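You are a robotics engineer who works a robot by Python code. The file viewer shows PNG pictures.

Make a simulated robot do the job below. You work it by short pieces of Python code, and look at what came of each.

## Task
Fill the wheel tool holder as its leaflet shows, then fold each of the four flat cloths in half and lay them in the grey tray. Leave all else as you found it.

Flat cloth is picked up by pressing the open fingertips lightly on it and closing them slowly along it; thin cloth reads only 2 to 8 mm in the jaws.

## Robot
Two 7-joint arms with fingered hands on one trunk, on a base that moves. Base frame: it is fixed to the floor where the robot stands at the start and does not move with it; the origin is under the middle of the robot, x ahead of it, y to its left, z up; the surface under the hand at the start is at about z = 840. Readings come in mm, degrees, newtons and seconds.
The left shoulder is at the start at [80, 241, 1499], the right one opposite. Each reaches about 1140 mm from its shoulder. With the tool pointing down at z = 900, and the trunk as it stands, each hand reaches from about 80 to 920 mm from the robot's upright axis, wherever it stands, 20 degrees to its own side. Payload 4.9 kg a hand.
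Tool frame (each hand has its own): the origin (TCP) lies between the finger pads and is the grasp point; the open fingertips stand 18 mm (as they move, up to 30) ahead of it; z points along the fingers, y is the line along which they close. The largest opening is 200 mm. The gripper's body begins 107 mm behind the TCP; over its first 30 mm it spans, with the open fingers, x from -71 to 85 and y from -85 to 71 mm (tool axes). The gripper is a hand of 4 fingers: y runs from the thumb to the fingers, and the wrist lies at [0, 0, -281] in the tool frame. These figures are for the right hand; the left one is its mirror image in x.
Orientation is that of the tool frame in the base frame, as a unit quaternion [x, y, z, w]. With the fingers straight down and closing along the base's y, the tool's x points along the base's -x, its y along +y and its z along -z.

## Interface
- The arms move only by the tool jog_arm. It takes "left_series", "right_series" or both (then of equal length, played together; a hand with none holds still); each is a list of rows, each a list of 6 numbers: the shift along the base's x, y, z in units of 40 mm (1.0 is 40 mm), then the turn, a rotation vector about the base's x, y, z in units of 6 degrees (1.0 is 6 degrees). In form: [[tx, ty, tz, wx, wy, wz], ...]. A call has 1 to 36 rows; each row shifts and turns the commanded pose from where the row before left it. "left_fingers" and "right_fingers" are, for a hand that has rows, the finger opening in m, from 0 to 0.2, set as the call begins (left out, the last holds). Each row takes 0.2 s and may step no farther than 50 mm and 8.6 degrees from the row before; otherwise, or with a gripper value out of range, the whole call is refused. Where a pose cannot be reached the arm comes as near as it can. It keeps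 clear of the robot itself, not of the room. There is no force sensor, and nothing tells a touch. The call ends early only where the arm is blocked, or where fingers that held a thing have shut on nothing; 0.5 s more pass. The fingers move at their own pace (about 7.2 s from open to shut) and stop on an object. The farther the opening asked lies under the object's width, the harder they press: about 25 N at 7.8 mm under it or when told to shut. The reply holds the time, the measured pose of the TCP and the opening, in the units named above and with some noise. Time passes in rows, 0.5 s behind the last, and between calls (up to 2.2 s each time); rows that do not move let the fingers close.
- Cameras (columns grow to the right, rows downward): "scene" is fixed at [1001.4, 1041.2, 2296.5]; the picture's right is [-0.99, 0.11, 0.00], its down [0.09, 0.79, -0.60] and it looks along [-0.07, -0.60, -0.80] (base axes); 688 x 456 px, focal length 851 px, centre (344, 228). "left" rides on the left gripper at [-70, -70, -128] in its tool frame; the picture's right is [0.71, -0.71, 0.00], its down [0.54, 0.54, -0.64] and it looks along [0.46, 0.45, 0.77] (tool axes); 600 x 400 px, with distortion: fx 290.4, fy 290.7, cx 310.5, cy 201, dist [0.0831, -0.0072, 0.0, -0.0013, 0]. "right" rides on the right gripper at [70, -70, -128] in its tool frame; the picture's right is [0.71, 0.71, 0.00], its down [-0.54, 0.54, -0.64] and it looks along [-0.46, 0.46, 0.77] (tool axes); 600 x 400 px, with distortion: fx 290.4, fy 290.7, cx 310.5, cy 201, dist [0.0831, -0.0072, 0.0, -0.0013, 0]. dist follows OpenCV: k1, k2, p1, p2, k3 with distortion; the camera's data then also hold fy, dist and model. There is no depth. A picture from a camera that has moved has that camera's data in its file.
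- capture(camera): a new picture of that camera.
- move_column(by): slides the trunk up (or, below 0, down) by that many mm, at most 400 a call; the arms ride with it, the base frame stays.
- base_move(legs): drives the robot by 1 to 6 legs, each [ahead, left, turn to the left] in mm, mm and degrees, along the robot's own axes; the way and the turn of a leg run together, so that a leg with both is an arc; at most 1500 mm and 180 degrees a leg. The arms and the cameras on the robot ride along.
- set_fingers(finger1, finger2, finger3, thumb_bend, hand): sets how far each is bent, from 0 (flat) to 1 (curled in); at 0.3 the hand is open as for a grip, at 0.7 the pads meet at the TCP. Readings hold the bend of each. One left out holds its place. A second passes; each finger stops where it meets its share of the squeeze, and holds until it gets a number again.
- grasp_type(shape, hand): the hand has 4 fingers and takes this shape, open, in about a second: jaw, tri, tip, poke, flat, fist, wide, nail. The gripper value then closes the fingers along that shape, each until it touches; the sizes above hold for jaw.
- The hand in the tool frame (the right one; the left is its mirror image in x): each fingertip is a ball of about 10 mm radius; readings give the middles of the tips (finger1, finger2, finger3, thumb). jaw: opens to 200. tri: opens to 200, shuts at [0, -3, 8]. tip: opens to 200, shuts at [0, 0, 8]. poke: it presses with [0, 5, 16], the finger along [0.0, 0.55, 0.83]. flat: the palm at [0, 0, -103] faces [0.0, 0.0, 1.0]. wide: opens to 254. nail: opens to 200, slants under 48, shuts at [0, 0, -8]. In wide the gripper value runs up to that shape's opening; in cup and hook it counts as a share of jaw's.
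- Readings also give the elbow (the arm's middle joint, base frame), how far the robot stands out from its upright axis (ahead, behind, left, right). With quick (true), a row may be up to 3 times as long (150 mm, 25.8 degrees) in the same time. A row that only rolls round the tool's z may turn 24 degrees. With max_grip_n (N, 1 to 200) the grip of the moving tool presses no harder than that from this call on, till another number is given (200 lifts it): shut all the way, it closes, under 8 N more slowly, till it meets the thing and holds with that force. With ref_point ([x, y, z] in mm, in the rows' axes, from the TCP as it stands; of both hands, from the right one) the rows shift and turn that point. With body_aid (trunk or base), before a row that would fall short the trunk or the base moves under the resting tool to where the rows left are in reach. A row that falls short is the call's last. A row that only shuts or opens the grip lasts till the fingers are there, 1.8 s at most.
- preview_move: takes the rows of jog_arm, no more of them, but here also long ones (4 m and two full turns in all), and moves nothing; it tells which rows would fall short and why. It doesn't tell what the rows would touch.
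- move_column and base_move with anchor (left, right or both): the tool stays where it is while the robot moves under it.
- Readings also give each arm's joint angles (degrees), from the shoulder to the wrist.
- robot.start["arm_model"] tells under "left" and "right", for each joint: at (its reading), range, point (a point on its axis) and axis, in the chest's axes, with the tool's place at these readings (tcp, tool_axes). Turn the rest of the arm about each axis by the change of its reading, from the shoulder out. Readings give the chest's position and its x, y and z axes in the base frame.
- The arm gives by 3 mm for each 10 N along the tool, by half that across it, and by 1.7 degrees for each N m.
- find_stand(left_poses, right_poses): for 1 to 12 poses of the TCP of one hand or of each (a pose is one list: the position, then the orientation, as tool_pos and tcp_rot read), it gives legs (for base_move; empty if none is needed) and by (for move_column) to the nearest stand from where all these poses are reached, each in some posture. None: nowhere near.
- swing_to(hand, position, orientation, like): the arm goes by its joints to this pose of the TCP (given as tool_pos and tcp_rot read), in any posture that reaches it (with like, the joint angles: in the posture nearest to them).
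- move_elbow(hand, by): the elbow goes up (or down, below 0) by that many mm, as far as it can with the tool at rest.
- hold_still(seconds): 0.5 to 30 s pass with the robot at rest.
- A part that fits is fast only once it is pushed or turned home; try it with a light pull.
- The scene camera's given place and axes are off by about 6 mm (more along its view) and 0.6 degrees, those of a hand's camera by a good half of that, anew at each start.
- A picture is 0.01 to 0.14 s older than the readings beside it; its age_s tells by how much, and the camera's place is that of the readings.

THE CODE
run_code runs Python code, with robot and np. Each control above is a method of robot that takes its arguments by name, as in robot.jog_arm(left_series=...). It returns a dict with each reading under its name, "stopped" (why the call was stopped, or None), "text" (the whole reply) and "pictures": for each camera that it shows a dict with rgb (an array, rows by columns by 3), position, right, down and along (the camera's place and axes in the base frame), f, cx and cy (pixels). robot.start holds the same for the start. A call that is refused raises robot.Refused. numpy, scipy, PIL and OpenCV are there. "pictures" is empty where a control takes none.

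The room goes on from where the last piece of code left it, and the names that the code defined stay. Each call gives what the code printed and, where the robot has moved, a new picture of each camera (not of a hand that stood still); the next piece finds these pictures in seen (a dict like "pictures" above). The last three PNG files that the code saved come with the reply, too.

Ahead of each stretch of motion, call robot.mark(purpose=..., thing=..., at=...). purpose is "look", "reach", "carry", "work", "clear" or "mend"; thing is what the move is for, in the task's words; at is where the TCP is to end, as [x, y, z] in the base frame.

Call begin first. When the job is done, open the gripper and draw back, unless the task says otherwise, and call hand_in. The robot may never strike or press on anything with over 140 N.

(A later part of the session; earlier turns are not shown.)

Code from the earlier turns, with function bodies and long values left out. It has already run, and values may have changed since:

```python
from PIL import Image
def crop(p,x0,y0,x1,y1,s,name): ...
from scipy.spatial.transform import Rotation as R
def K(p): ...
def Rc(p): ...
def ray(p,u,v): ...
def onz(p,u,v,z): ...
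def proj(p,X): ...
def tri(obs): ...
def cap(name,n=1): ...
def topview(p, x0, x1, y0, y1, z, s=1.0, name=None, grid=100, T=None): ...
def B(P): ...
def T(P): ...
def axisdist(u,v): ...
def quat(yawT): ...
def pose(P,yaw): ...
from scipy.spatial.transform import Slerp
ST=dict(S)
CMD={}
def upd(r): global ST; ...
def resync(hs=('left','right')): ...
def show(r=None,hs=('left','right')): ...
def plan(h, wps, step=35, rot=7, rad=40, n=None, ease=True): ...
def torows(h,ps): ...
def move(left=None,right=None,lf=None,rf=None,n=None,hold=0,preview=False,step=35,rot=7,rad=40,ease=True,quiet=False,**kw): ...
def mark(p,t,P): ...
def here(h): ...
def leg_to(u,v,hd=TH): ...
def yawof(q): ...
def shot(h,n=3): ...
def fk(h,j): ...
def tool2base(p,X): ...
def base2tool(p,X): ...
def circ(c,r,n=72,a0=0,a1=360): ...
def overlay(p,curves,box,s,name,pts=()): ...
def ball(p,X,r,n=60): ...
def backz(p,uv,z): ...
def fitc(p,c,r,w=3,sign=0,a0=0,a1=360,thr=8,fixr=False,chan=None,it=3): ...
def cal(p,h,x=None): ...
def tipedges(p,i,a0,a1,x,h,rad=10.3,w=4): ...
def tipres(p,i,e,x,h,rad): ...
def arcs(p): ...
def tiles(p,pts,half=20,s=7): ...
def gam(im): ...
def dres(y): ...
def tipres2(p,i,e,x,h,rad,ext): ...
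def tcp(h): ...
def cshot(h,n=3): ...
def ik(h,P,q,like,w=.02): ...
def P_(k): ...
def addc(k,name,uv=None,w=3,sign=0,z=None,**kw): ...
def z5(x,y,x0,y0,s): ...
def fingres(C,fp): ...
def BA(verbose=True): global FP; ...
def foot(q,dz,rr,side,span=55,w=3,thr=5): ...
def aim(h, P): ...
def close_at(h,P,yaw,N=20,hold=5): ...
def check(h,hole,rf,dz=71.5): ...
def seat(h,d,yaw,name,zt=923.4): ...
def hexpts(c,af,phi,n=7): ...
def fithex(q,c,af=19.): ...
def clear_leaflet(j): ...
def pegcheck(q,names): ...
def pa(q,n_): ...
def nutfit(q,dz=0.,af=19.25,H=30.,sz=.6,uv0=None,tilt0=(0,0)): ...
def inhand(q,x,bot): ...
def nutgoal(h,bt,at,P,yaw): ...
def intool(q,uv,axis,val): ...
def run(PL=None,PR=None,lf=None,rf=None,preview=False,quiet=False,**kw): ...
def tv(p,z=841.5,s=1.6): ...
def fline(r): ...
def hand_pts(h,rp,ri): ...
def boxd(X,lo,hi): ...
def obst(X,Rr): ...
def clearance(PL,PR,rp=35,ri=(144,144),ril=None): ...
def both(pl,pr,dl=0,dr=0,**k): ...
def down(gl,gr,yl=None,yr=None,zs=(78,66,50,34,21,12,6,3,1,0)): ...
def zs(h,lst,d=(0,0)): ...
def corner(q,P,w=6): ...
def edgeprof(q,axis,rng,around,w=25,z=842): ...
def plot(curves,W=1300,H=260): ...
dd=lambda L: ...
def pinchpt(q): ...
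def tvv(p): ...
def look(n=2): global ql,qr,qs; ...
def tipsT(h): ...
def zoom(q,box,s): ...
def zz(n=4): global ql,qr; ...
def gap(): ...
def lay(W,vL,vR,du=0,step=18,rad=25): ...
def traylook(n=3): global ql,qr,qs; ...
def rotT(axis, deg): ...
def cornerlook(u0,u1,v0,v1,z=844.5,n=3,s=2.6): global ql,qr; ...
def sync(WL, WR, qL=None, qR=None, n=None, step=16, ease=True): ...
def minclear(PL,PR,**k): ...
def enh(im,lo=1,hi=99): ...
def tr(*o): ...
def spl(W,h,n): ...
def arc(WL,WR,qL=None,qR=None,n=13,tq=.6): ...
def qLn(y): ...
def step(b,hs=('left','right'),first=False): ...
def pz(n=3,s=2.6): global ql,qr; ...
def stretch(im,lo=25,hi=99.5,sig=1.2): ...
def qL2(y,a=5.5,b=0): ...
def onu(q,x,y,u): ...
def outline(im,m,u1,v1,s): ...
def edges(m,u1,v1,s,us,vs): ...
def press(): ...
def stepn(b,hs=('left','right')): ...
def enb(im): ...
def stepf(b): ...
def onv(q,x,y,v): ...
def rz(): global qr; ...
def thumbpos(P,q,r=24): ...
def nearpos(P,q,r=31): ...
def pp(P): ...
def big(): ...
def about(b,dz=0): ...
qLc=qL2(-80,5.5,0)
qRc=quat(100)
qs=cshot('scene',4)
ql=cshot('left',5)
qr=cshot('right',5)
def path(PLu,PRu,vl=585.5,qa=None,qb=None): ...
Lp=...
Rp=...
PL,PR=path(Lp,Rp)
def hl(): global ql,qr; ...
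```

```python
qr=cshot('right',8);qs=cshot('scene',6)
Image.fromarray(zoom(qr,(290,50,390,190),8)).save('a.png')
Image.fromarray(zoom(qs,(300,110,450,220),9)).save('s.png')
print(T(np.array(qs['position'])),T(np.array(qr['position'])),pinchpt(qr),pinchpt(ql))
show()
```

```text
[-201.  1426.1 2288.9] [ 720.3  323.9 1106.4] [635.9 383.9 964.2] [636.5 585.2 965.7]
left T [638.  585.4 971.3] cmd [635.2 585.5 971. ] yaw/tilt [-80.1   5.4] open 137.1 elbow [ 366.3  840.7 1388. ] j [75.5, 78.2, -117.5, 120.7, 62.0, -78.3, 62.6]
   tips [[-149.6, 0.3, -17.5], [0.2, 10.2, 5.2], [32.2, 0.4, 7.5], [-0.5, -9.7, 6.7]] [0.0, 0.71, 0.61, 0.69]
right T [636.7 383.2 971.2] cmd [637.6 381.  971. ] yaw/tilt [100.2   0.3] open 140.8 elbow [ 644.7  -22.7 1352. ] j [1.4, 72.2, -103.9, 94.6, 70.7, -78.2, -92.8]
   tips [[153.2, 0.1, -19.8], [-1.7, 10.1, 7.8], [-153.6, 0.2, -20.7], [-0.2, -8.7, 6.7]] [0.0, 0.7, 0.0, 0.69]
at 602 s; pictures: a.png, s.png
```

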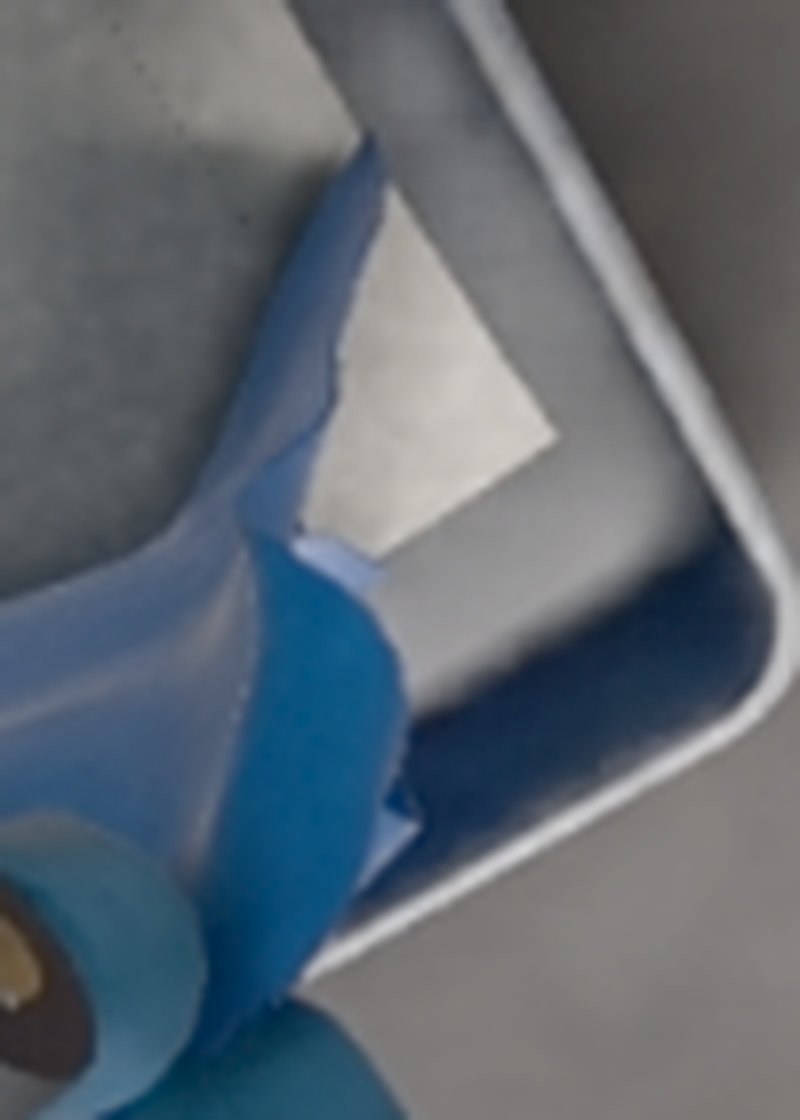

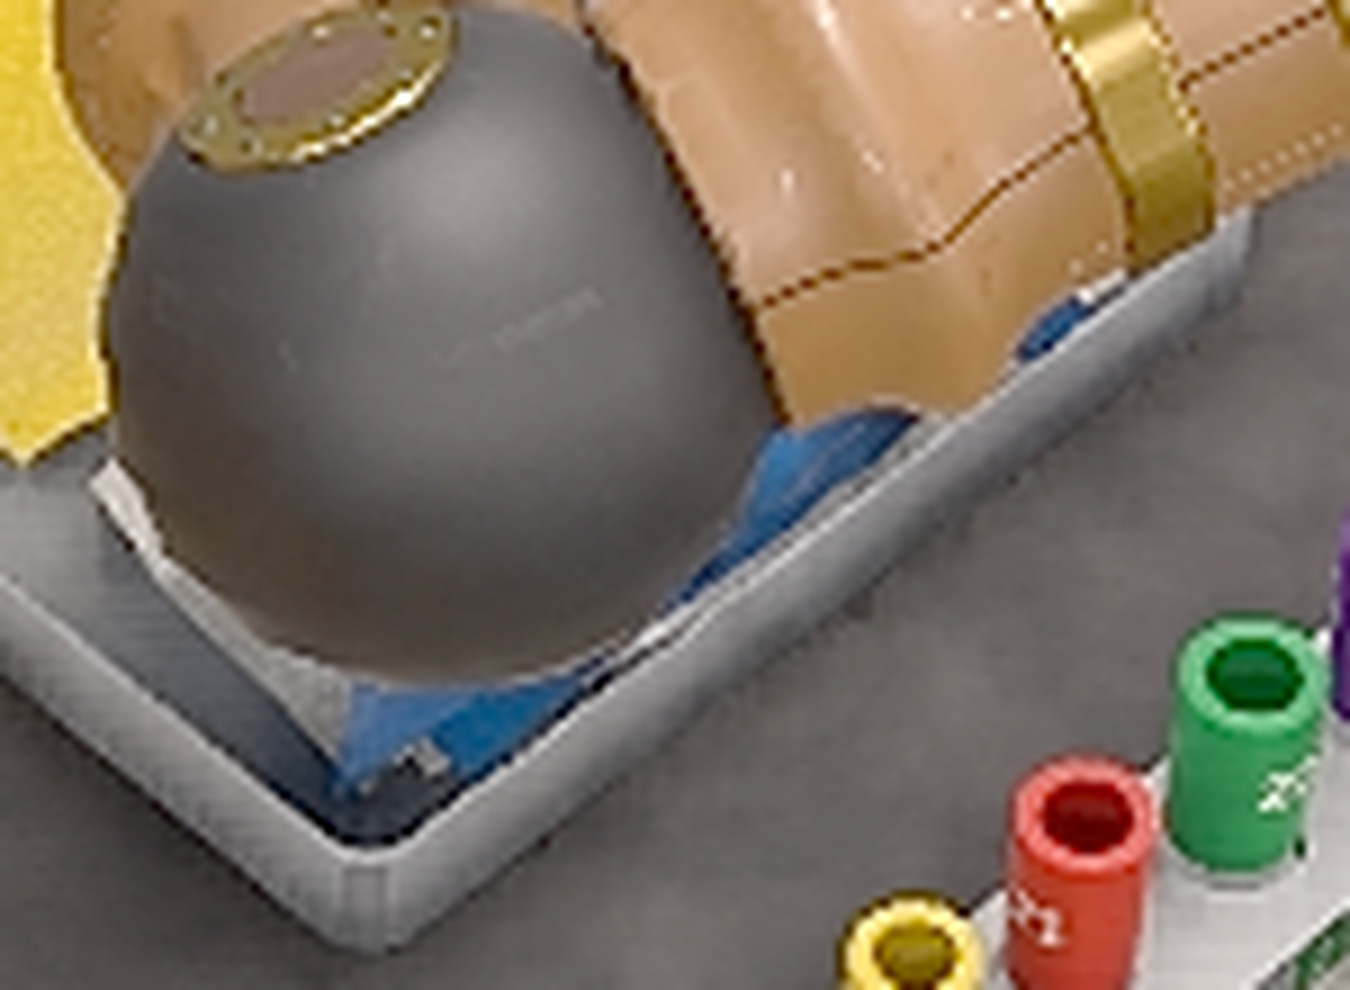

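```python
for nm,(x,y) in dict(NL=(338,797),FL=(440,785),NR=(1088,305),e1=(920,415),e2=(680,608),e3=(600,665)).items():
    print(nm,[T(onz(qs,300+x/9-.5,110+y/9-.5,z)).round(0).tolist() for z in(846,851,857)])
print('NR r',[T(onz(qr,290+385/8-.5,50+572/8-.5,z)).round(0).tolist() for z in(846,851,857)])
print('FR r',[T(onz(qr,290+372/8-.5,50+130/8-.5,z)).round(0).tolist() for z in(851,857,865)])
print('FL l',[T(onz(ql,200+487/3.6-.5,258/3.6-.5,z)).round(0).tolist() for z in(846,851)])
tr((qs,300+1088/9-.5,110+305/9-.5),(qr,290+385/8-.5,50+572/8-.5))
```

```text
NL [[626.0, 618.0, 846.0], [623.0, 621.0, 851.0], [620.0, 624.0, 857.0]]
FL [[611.0, 598.0, 846.0], [609.0, 601.0, 851.0], [605.0, 604.0, 857.0]]
NR [[608.0, 370.0, 846.0], [605.0, 373.0, 851.0], [602.0, 378.0, 857.0]]
e1 [[612.0, 428.0, 846.0], [610.0, 431.0, 851.0], [606.0, 435.0, 857.0]]
e2 [[610.0, 516.0, 846.0], [607.0, 519.0, 851.0], [604.0, 523.0, 857.0]]
e3 [[611.0, 543.0, 846.0], [608.0, 546.0, 851.0], [605.0, 550.0, 857.0]]
NR r [[608.0, 371.0, 846.0], [610.0, 370.0, 851.0], [613.0, 369.0, 857.0]]
FR r [[651.0, 346.0, 851.0], [653.0, 346.0, 857.0], [655.0, 345.0, 865.0]]
FL l [[609.0, 591.0, 846.0], [609.0, 589.0, 851.0]]
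[608.  370.3 846.6] [[-0.1, 0.0], [0.2, 0.0]]
at 602 s; pictures: none, as the robot has not moved
```

```python
mark('carry','blue cloth',[763,380,887])
Lp=[(643,971),(655,970),(668,967),(681,960),(694,949),(708,936),(722,923),(736,911),(749,900),(759,892),(765,888),(767,887)]
Rp=[(642,972),(653,972),(665,970),(677,963),(690,952),(703,939),(717,925),(731,912),(743,901),(754,892),(760,888),(762,887)]
PL,PR=path(Lp,Rp,vl=585)
print(minclear(PL,PR,rp=15,ril=(33,150)));run(PL,PR,preview=True);run(PL,PR,quiet=True);print(gap(),press())
def hl():
    global ql,qr,qs
    ql=cshot('left',4);qr=cshot('right',4);qs=cshot('scene',5)
    Image.fromarray(np.hstack([gam(topview(q,570,850,320,660,852,2.2,None,T=B,grid=50)) for q in(ql,qr)])).save('t.png')
    Image.fromarray(gam(topview(qs,570,850,320,660,852,3,None,T=B,grid=50))).save('s.png')
hl()
```

```text
{'l_tray': (10, 11), 'l_leaflet': (19, 11), 'r_tray': (31, 11), 'hands': (10, 0)}
10
every row is in reach
left fingertips at the last pose, as now bent (base frame): [[833.0, -357.0, 890.0], [941.0, -251.0, 882.0], [955.0, -220.0, 883.0], [927.0, -237.0, 881.0]]
right fingertips at the last pose, as now bent (base frame): [[669.0, -479.0, 908.0], [764.0, -358.0, 879.0], [874.0, -251.0, 908.0], [778.0, -371.0, 880.0]]
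[20.0, 18.9] [0.3, 0.1]
at 605 s; pictures: scene, right, left, t.png, s.png
```

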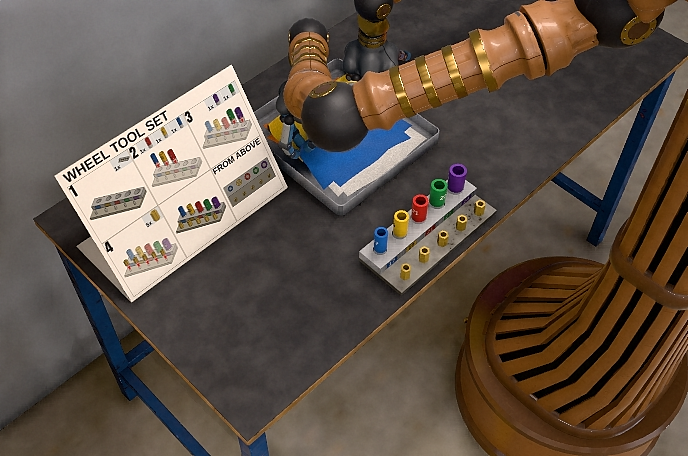

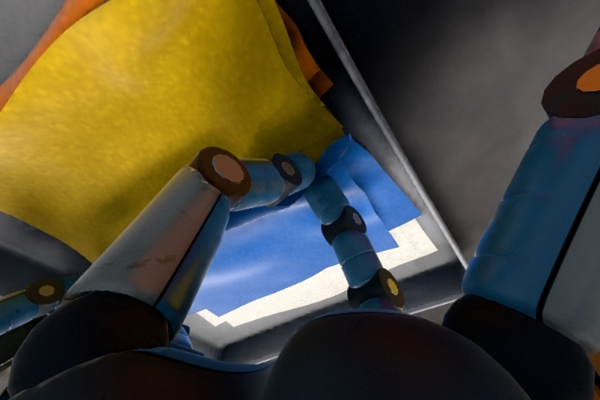

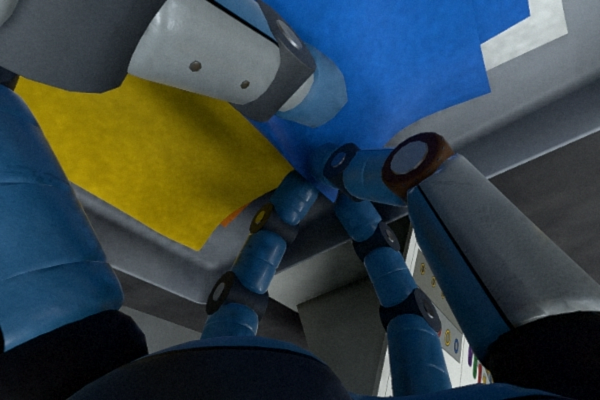

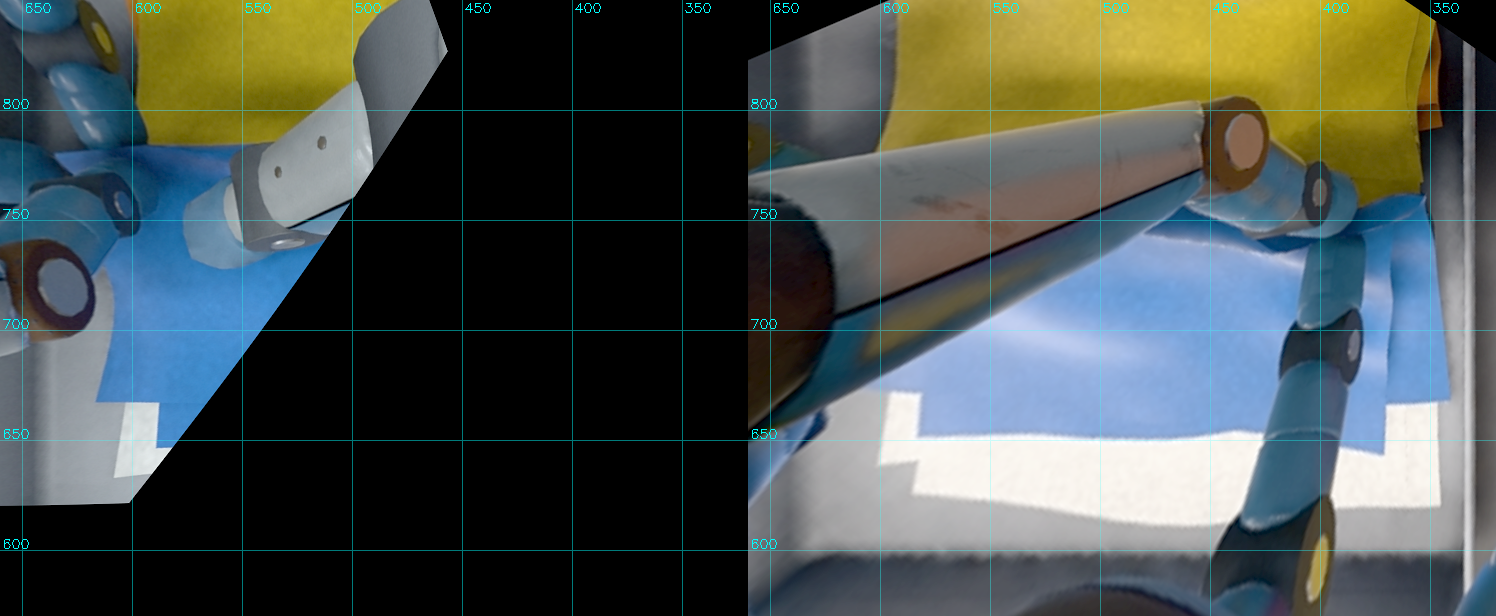

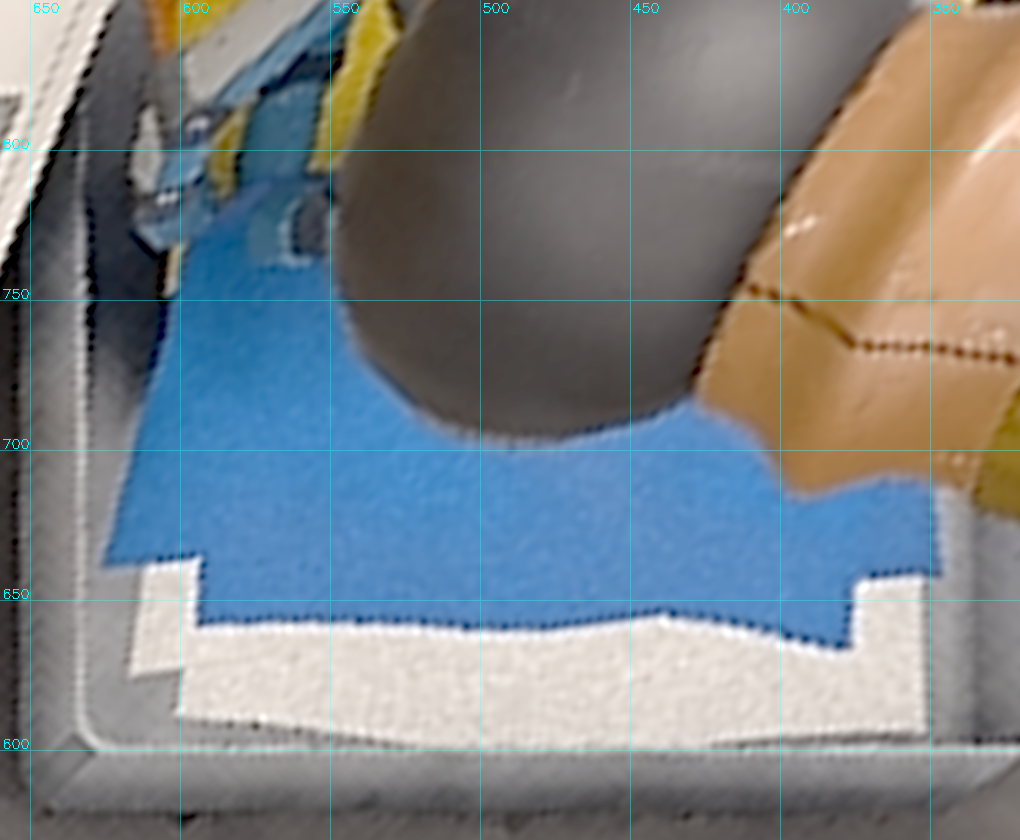

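```python
l0=here('left').copy();r0=here('right').copy();print(l0,r0)
mark('clear','blue cloth',r0+[12,0,25])
upd(robot.set_fingers(finger2=.63,thumb_bend=.69,hand='left'))
upd(robot.set_fingers(finger2=.70,thumb_bend=.63,hand='right'))
print(gap())
ql=cshot('left',3);qr=cshot('right',3)
Image.fromarray(np.hstack([zoom(ql,(190,70,440,260),2.8),zoom(qr,(180,70,430,260),2.8)])).save('a.png')
```

```text
[765.2 585.  887. ] [763.6 380.5 887. ]
[38.8, 36.3]
at 607 s; pictures: scene, a.png
```

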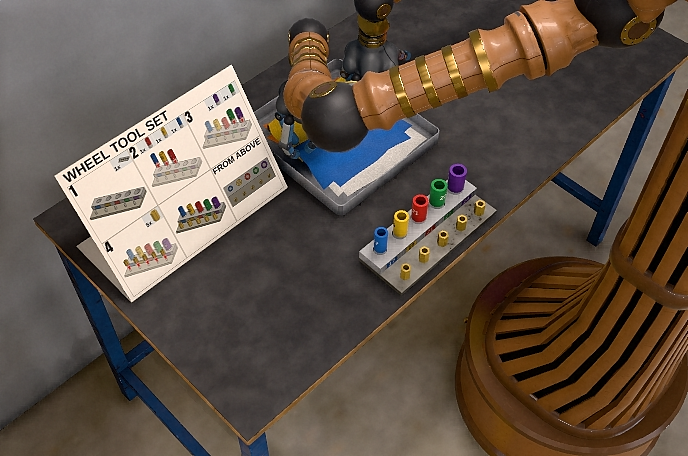

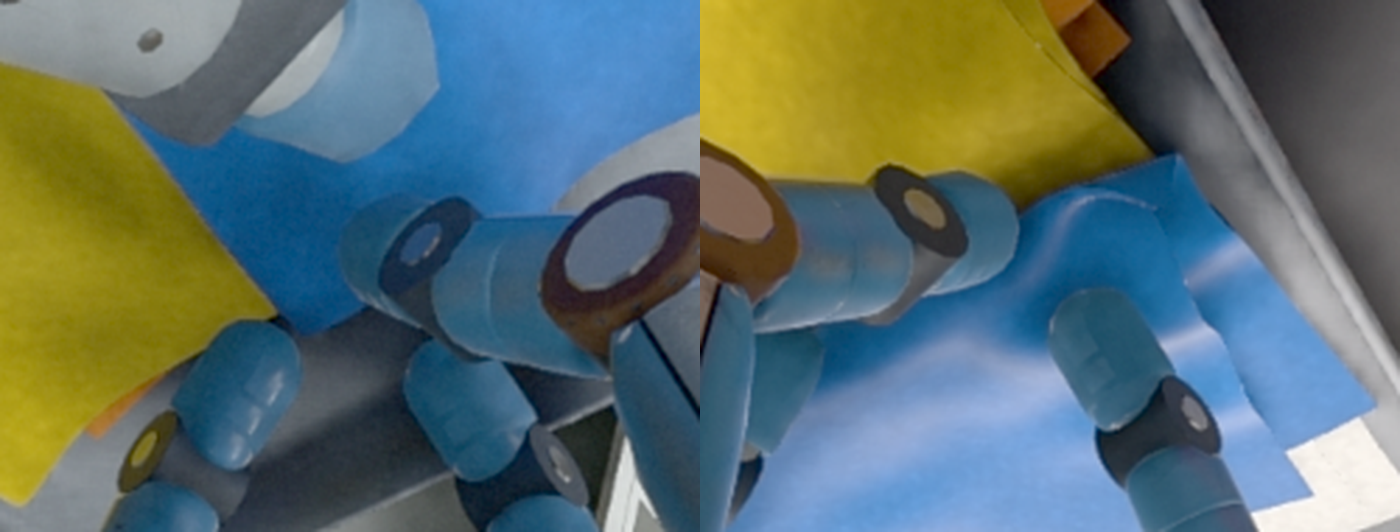

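```python
mark('mend','blue cloth',[680,400,900])
WL=[l0+[4,-1,22],l0+[2,-2,70],l0+[-14,0,115],l0+[-40,2,140]]
WR=[r0+[2,1,18],r0+[-14,5,36],r0+[-55,13,34],np.array([680,399,900.])]
PL,PR=arc(WL,WR,None,None,n=10)
print(np.array([np.r_[T(a[0]),T(b[0])] for a,b in zip(PL,PR)]).round(0))
print(minclear(PL,PR,rp=30,ril=(33,150)));run(PL,PR,preview=True)
```

```text
[[ 766.  585.  890.  764.  381.  890.]
 [ 767.  585.  895.  766.  381.  896.]
 [ 769.  584.  909.  766.  382.  905.]
 [ 770.  583.  931.  761.  383.  915.]
 [ 767.  583.  957.  750.  386.  923.]
 [ 761.  584.  982.  730.  389.  925.]
 [ 751.  585. 1002.  709.  394.  921.]
 [ 739.  586. 1016.  693.  397.  912.]
 [ 730.  587. 1024.  684.  398.  904.]
 [ 725.  587. 1027.  680.  399.  900.]]
{'l_tray': (12, 0), 'l_leaflet': (19, 0), 'r_tray': (30, 0), 'hands': (13, 0)}
12
every row is in reach
left fingertips at the last pose, as now bent (base frame): [[810.0, -324.0, 1030.0], [931.0, -229.0, 1020.0], [932.0, -188.0, 1023.0], [902.0, -203.0, 1020.0]]
right fingertips at the last pose, as now bent (base frame): [[632.0, -402.0, 921.0], [727.0, -281.0, 892.0], [837.0, -174.0, 921.0], [754.0, -306.0, 892.0]]
at 607 s; pictures: scene
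```

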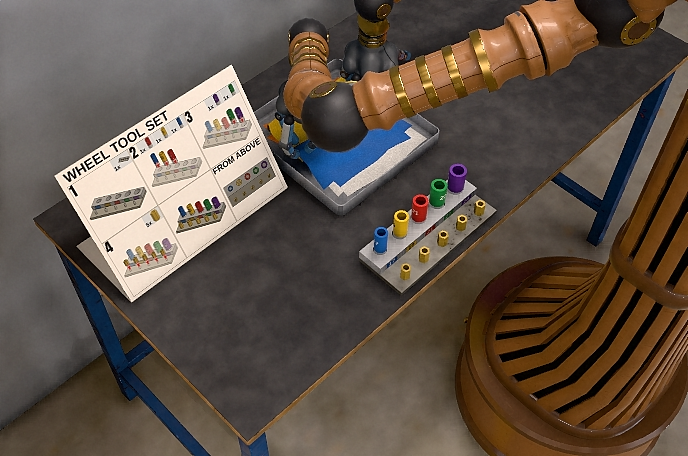

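```python
WL=[l0+[4,-1,22],l0+[8,-3,65],l0+[11,-3,110],l0+[12,-2,140]]
PL,PR=arc(WL,WR,None,None,n=10)
for a,b in zip(PL,PR): minclear([a],[b],rp=30,ril=(33,150))
minclear([PL[-1]],[(B(np.array([704,369,866.])),quat(111))],rp=30,ril=(33,150))
run(PL,PR,preview=True)
```

```text
{'l_tray': (12, 0), 'l_leaflet': (19, 0), 'r_tray': (30, 0), 'hands': (13, 0)}
{'l_tray': (17, 0), 'l_leaflet': (21, 0), 'r_tray': (31, 0), 'hands': (13, 0)}
{'l_tray': (26, 0), 'l_leaflet': (24, 0), 'r_tray': (35, 0), 'hands': (15, 0)}
{'l_tray': (41, 0), 'l_leaflet': (29, 0), 'r_tray': (40, 0), 'hands': (21, 0)}
{'l_leaflet': (35, 0), 'r_tray': (47, 0), 'hands': (22, 0)}
{'l_leaflet': (42, 0), 'r_tray': (51, 0), 'hands': (15, 0)}
{'l_leaflet': (49, 0), 'r_tray': (53, 0), 'hands': (22, 0)}
{'l_leaflet': (55, 0), 'r_tray': (51, 0), 'hands': (20, 0)}
{'l_leaflet': (59, 0), 'r_tray': (45, 0), 'hands': (21, 0)}
{'r_tray': (40, 0), 'hands': (21, 0)}
{'r_tray': (4, 0), 'hands': (41, 0)}
every row is in reach
left fingertips at the last pose, as now bent (base frame): [[838.0, -367.0, 1030.0], [960.0, -273.0, 1020.0], [961.0, -231.0, 1023.0], [931.0, -247.0, 1020.0]]
right fingertips at the last pose, as now bent (base frame): [[632.0, -402.0, 921.0], [727.0, -281.0, 892.0], [837.0, -174.0, 921.0], [754.0, -306.0, 892.0]]
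at 607 s; pictures: scene
```

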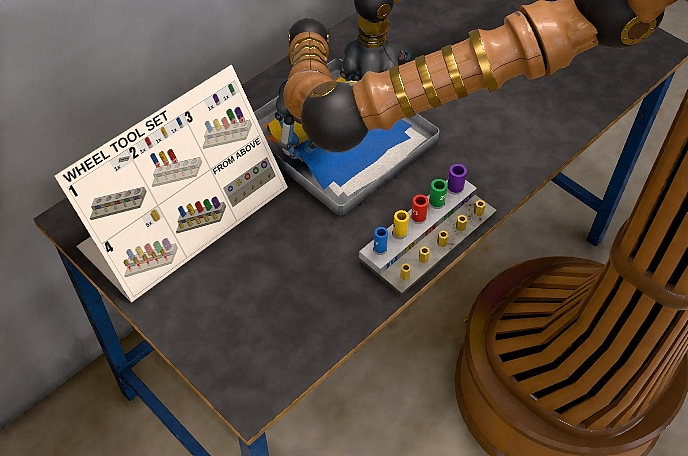

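```python
WL=[l0+[4,-1,18],l0+[9,-2,48],l0+[14,-2,80],l0+[16,-1,100]]
PL,PR=arc(WL,WR,None,None,n=10)
print(minclear(PL,PR,rp=30,ril=(33,150)));minclear(PL[4:],PR[4:],rp=30,ril=(33,150));minclear([PL[-1]],[(B(np.array([704,369,866.])),quat(111))],rp=30,ril=(33,150))
run(PL,PR,quiet=True);hl();print(tipsT('right')[[1,3]].tolist())
```

```text
{'l_tray': (12, 0), 'l_leaflet': (19, 0), 'r_tray': (30, 0), 'hands': (13, 0)}
12
{'l_tray': (47, 0), 'l_leaflet': (29, 0), 'r_tray': (40, 5), 'hands': (15, 1)}
{'l_leaflet': (41, 0), 'r_tray': (4, 0), 'hands': (46, 0)}
[[668.7, 400.0, 892.6], [705.8, 405.6, 892.1]]
at 610 s; pictures: scene, right, left, t.png, s.png
```

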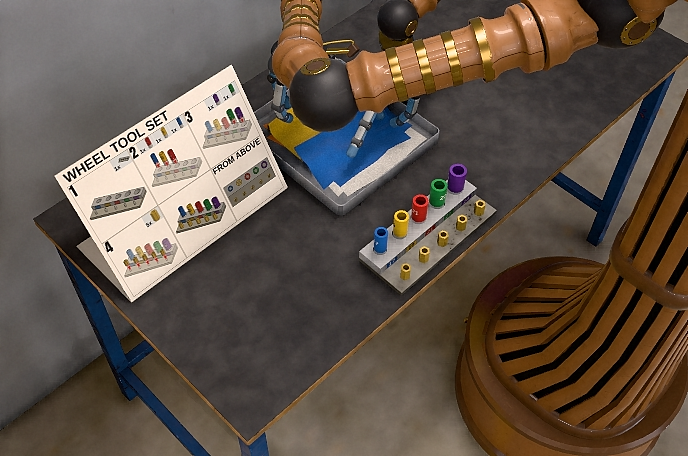

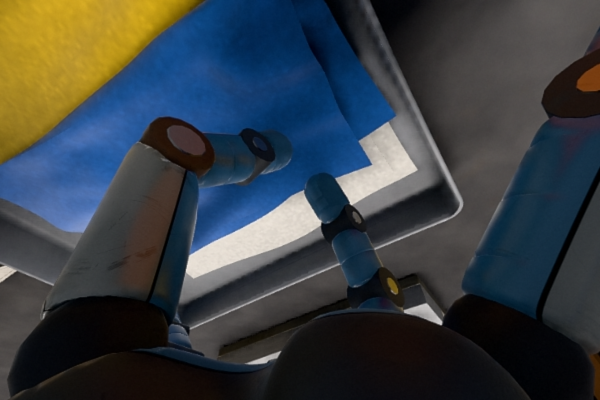

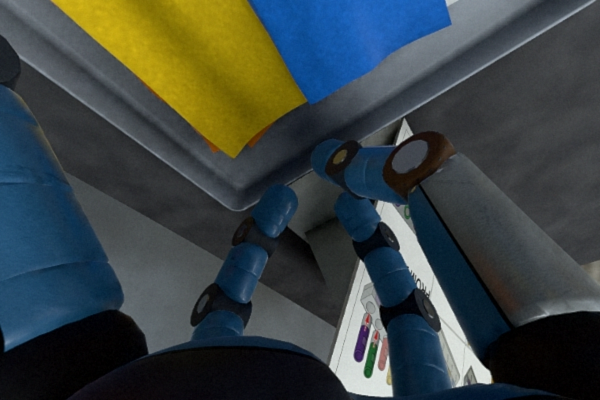

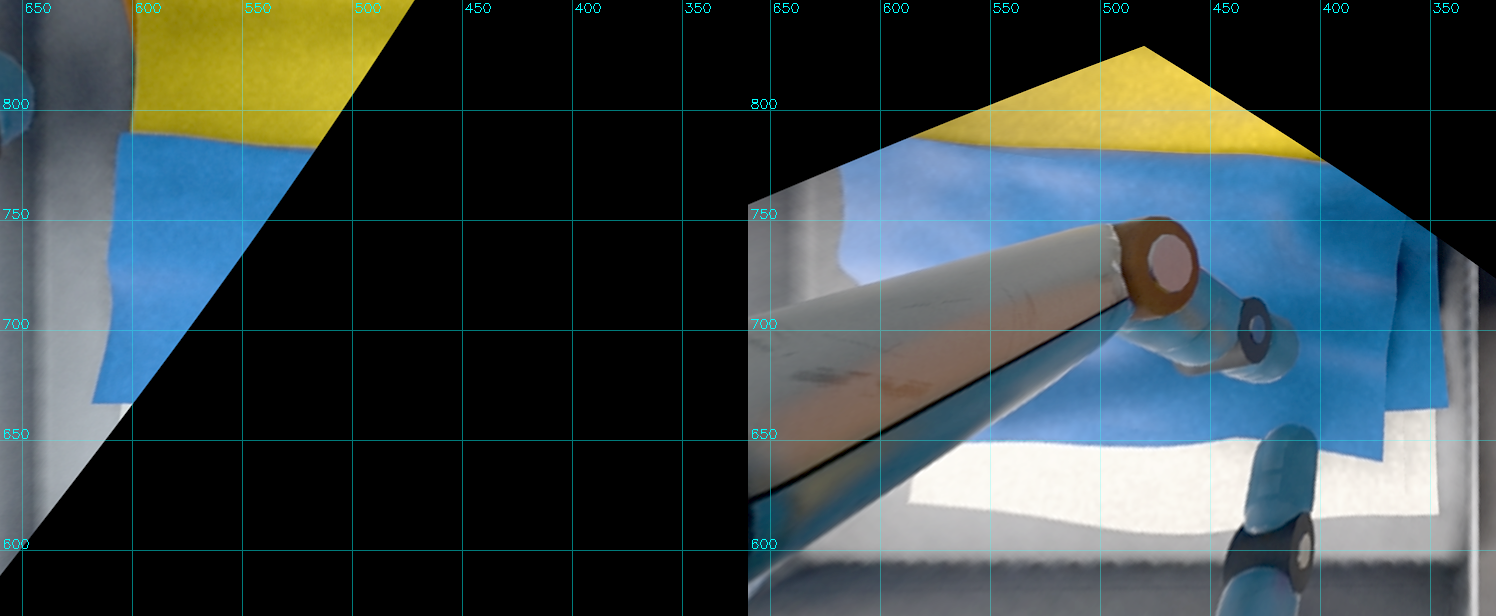

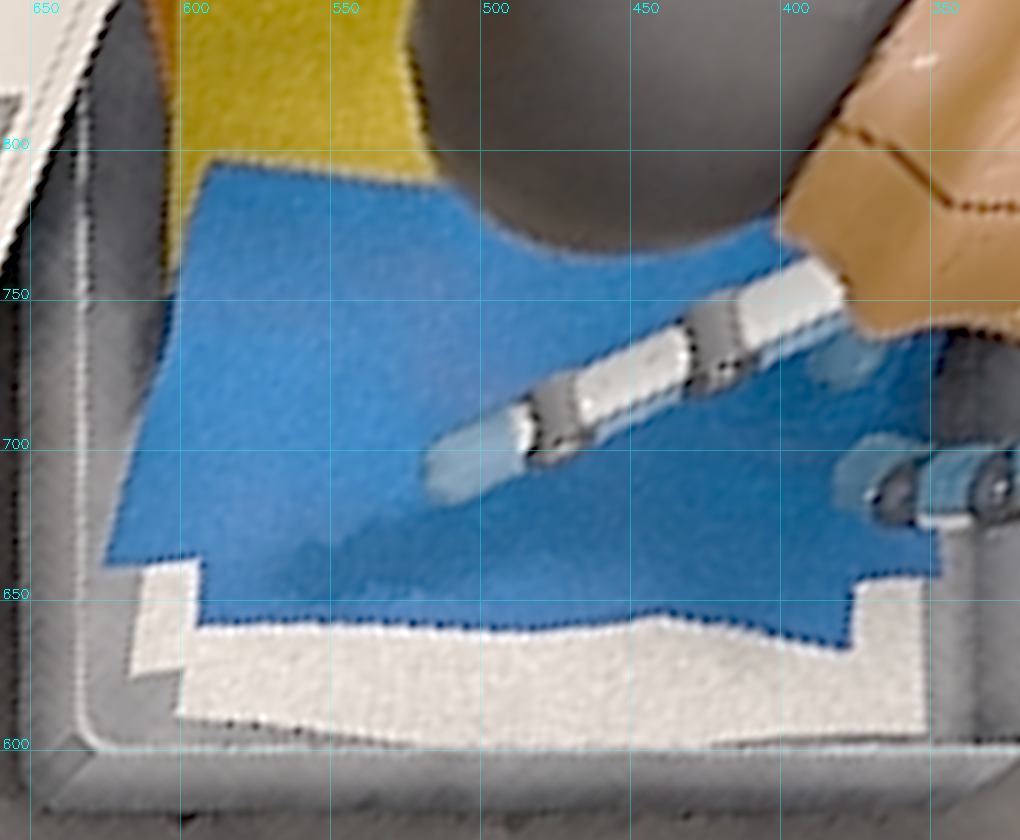

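```python
mark('mend','blue cloth',[680,397,866.5])
qq=CMD['right'][1]
PR=[(B(np.array([680,v,z],float)),qq) for v,z in((398.5,894),(397.5,884),(397,875),(397,869.5),(397,866.5))]
print(minclear([CMD['left']]*5,PR,rp=30,ril=(33,150)));run(None,PR,quiet=True);print(press(),tipsT('right').tolist(),ST['right_fingertips'])
hl()
```

```text
{'l_leaflet': (41, 4), 'r_tray': (25, 4), 'hands': (26, 2)}
25
[0.6, 0.6] [[705.7, 248.5, 886.8], [668.5, 398.1, 859.2], [651.5, 550.4, 887.9], [705.6, 403.7, 858.7]] [[153.2, 0.1, -19.8], [-0.6, 10.2, 7.9], [-153.6, 0.2, -20.7], [0.4, -27.3, 8.3]]
at 611 s; pictures: scene, right, t.png, s.png
```

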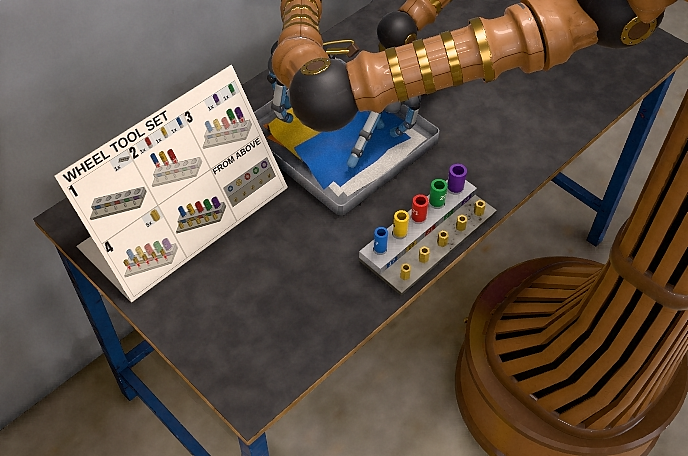

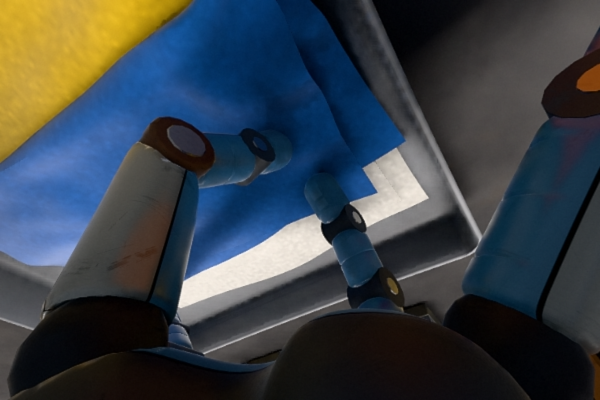

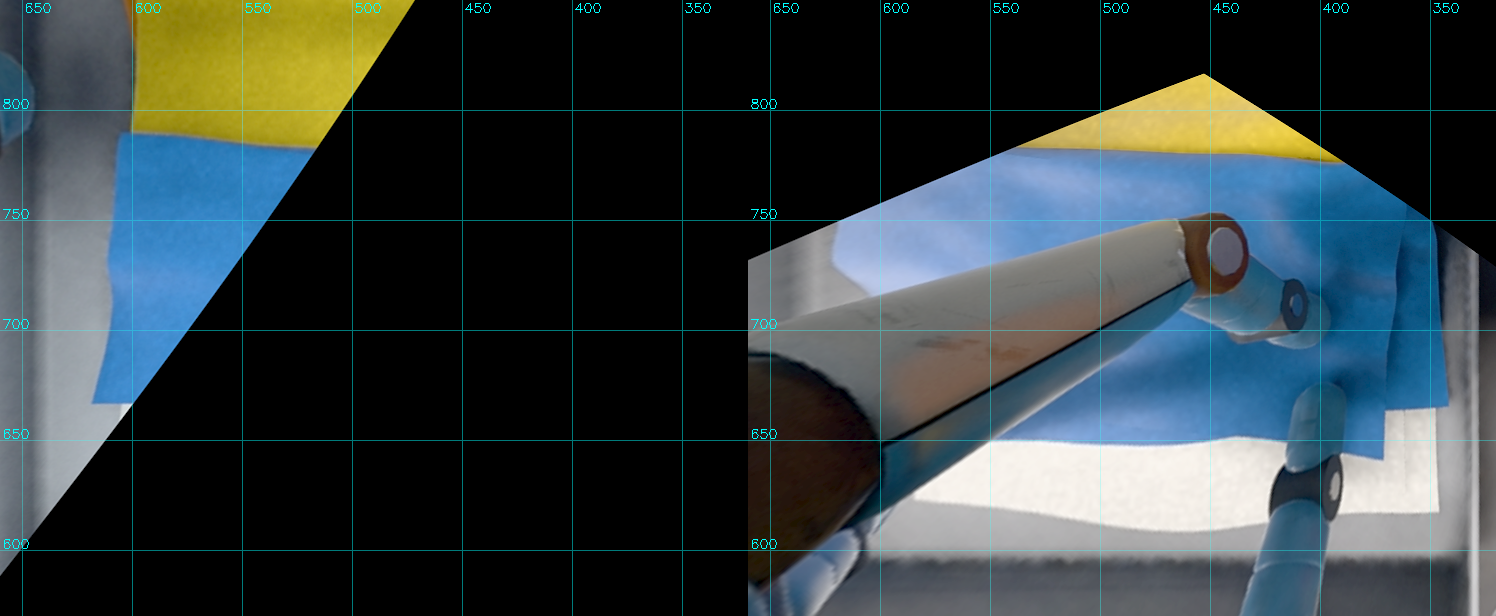

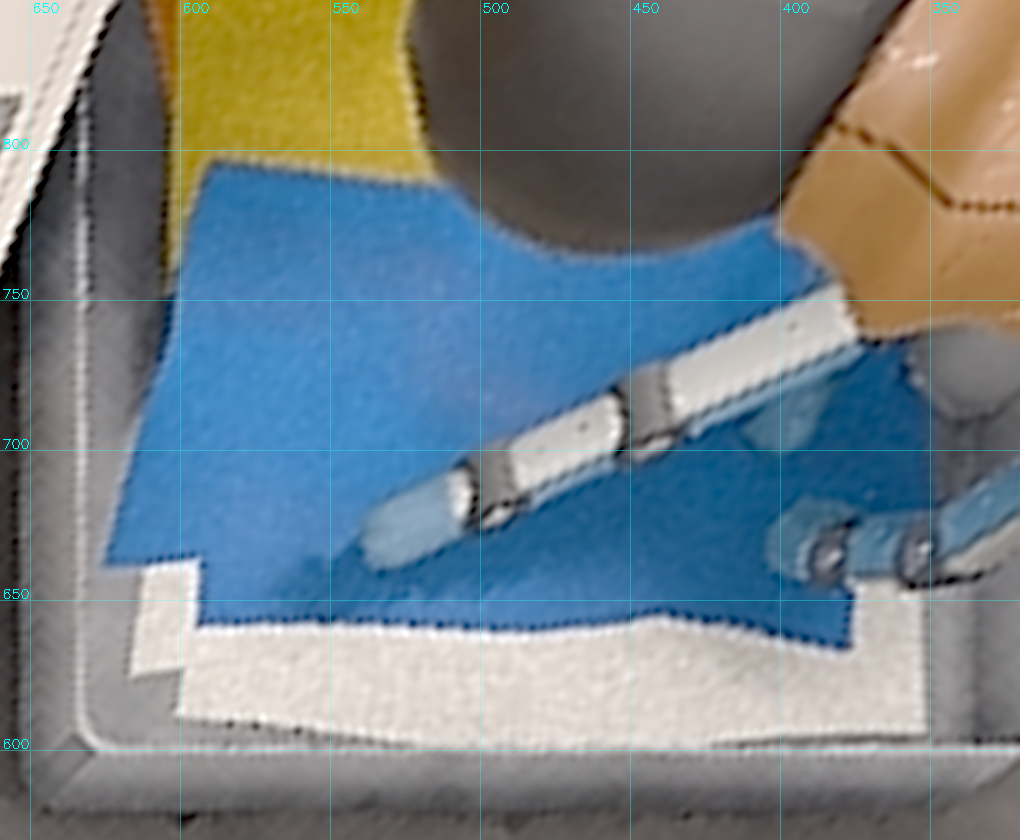

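```python
Cc=np.array([780,490.]);P0=np.array([680,397.])
def turn(a,z=866.2,C=None):
    C=Cc if C is None else C
    c,s_=np.cos(np.radians(a)),np.sin(np.radians(a));d=P0-C
    return (B(np.r_[C+[c*d[0]-s_*d[1],s_*d[0]+c*d[1]],z]),quat(100+a))
mark('mend','blue cloth',T(turn(11)[0]))
PR=[turn(a) for a in(.5,1.6,3,4.2,4.6)]
print(minclear([CMD['left']]*5,PR,rp=30,ril=(33,150)));run(None,PR,quiet=True);print(press(),tipsT('right')[[1,3]].tolist(),ST['right_fingertips'])
hl()
```

```text
{'l_leaflet': (41, 4), 'r_tray': (25, 0), 'hands': (27, 0)}
25
[0.6, 0.2] [[676.5, 389.4, 858.5], [713.0, 397.9, 858.1]] [[153.2, 0.1, -19.8], [-0.6, 10.2, 7.9], [-153.6, 0.2, -20.7], [0.4, -27.3, 8.3]]
at 613 s; pictures: scene, right, t.png, s.png
```

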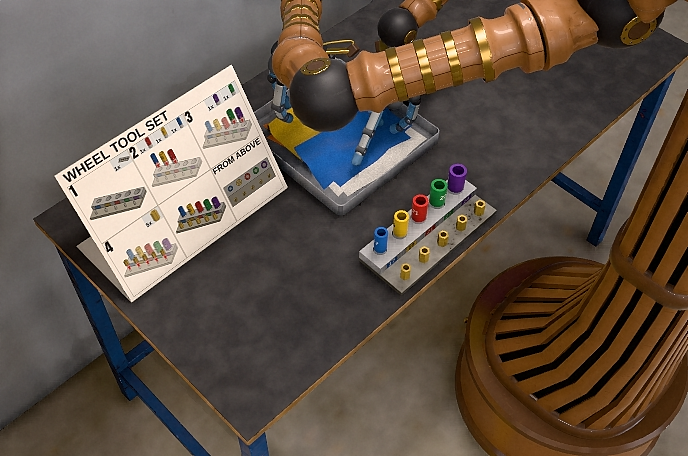

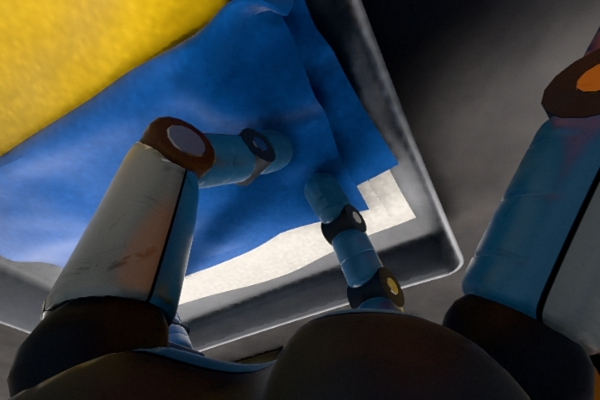

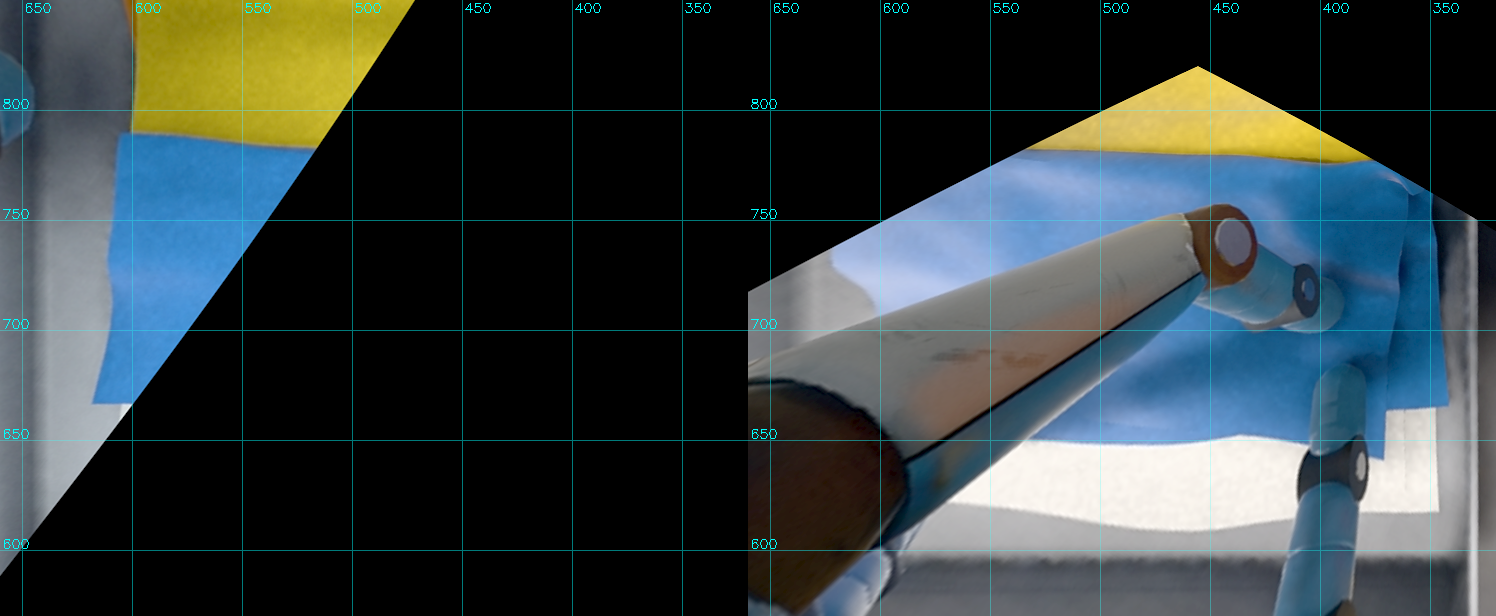

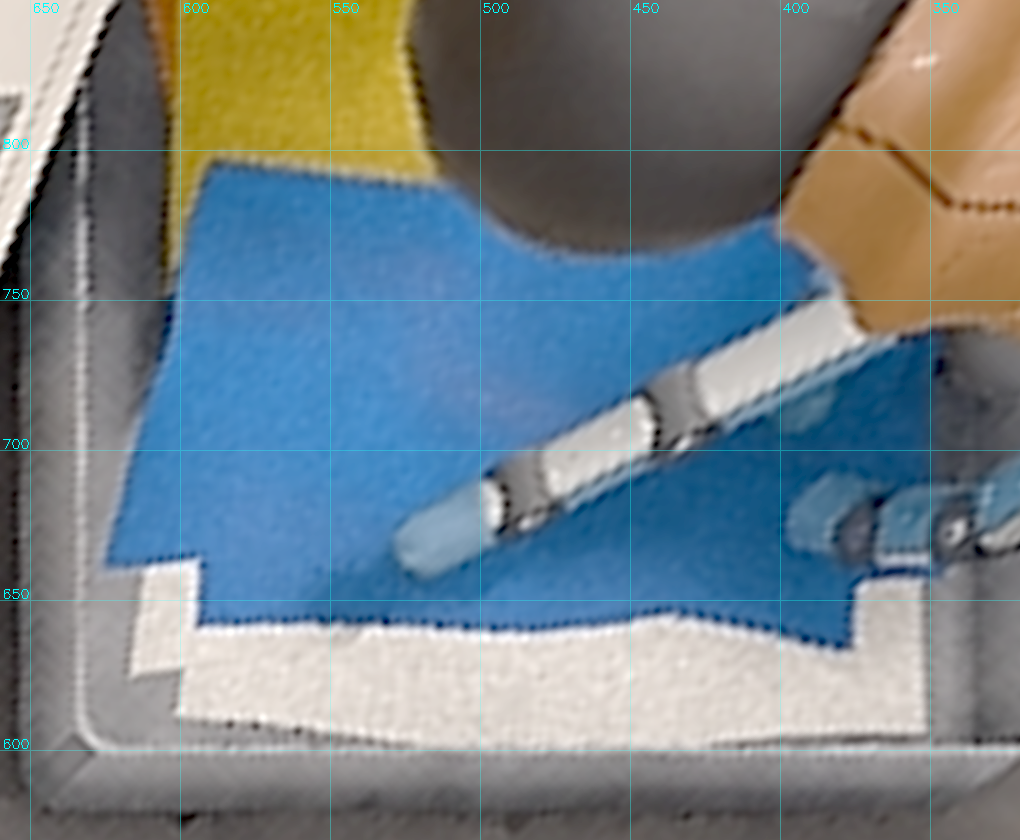

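```python
run(None,[turn(4.6,865.3),turn(4.6,864.7)],quiet=True);print(press(),tipsT('right')[[1,3]].tolist(),ST['right_fingertips'])
for a in(10,15.6): minclear([CMD['left']],[turn(a,864.7)],rp=30,ril=(33,150))
```

```text
[0.6, 0.7] [[678.3, 390.1, 857.8], [713.3, 398.3, 857.1]] [[153.2, 0.1, -19.8], [-0.5, 8.6, 7.6], [-153.6, 0.2, -20.7], [0.4, -27.3, 8.3]]
{'l_leaflet': (41, 0), 'r_tray': (17, 0), 'hands': (35, 0)}
{'l_leaflet': (41, 0), 'r_tray': (4, 0), 'hands': (41, 0)}
at 613 s; pictures: scene
```

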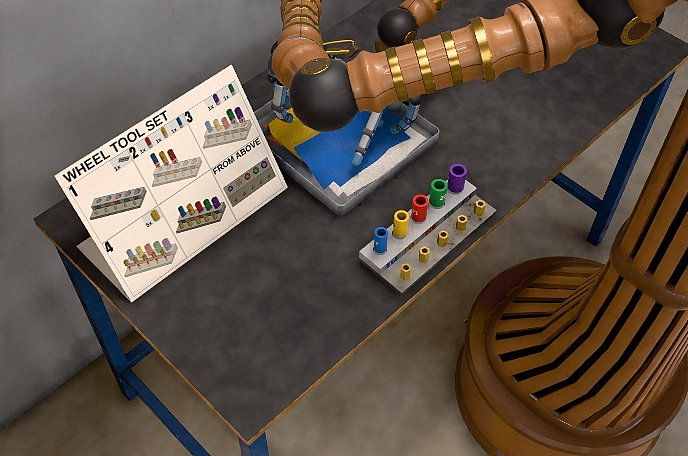

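```python
P1=here('right').copy();print(P1)
def drag(f,z=864.4): return (B(np.r_[P1[:2]+f*np.array([21,-22.]),z]),quat(104.6+f*5))
PR=[drag(f) for f in(.05,.17,.32,.45,.5)]
print(minclear([CMD['left']]*6,PR+[drag(1)],rp=28,ril=(33,150)));run(None,PR,quiet=True);print(press(),tipsT('right')[[1,3]].tolist(),ST['right_fingertips'])
hl()
```

```text
[687.8 389.3 864.7]
{'l_leaflet': (41, 5), 'r_tray': (4, 5), 'hands': (31, 0)}
4
[0.6, 0.7] [[688.3, 378.2, 857.5], [722.9, 387.9, 856.7]] [[153.2, 0.1, -19.8], [-0.5, 8.6, 7.6], [-153.6, 0.2, -20.7], [0.4, -27.3, 8.3]]
at 614 s; pictures: scene, right, t.png, s.png
```

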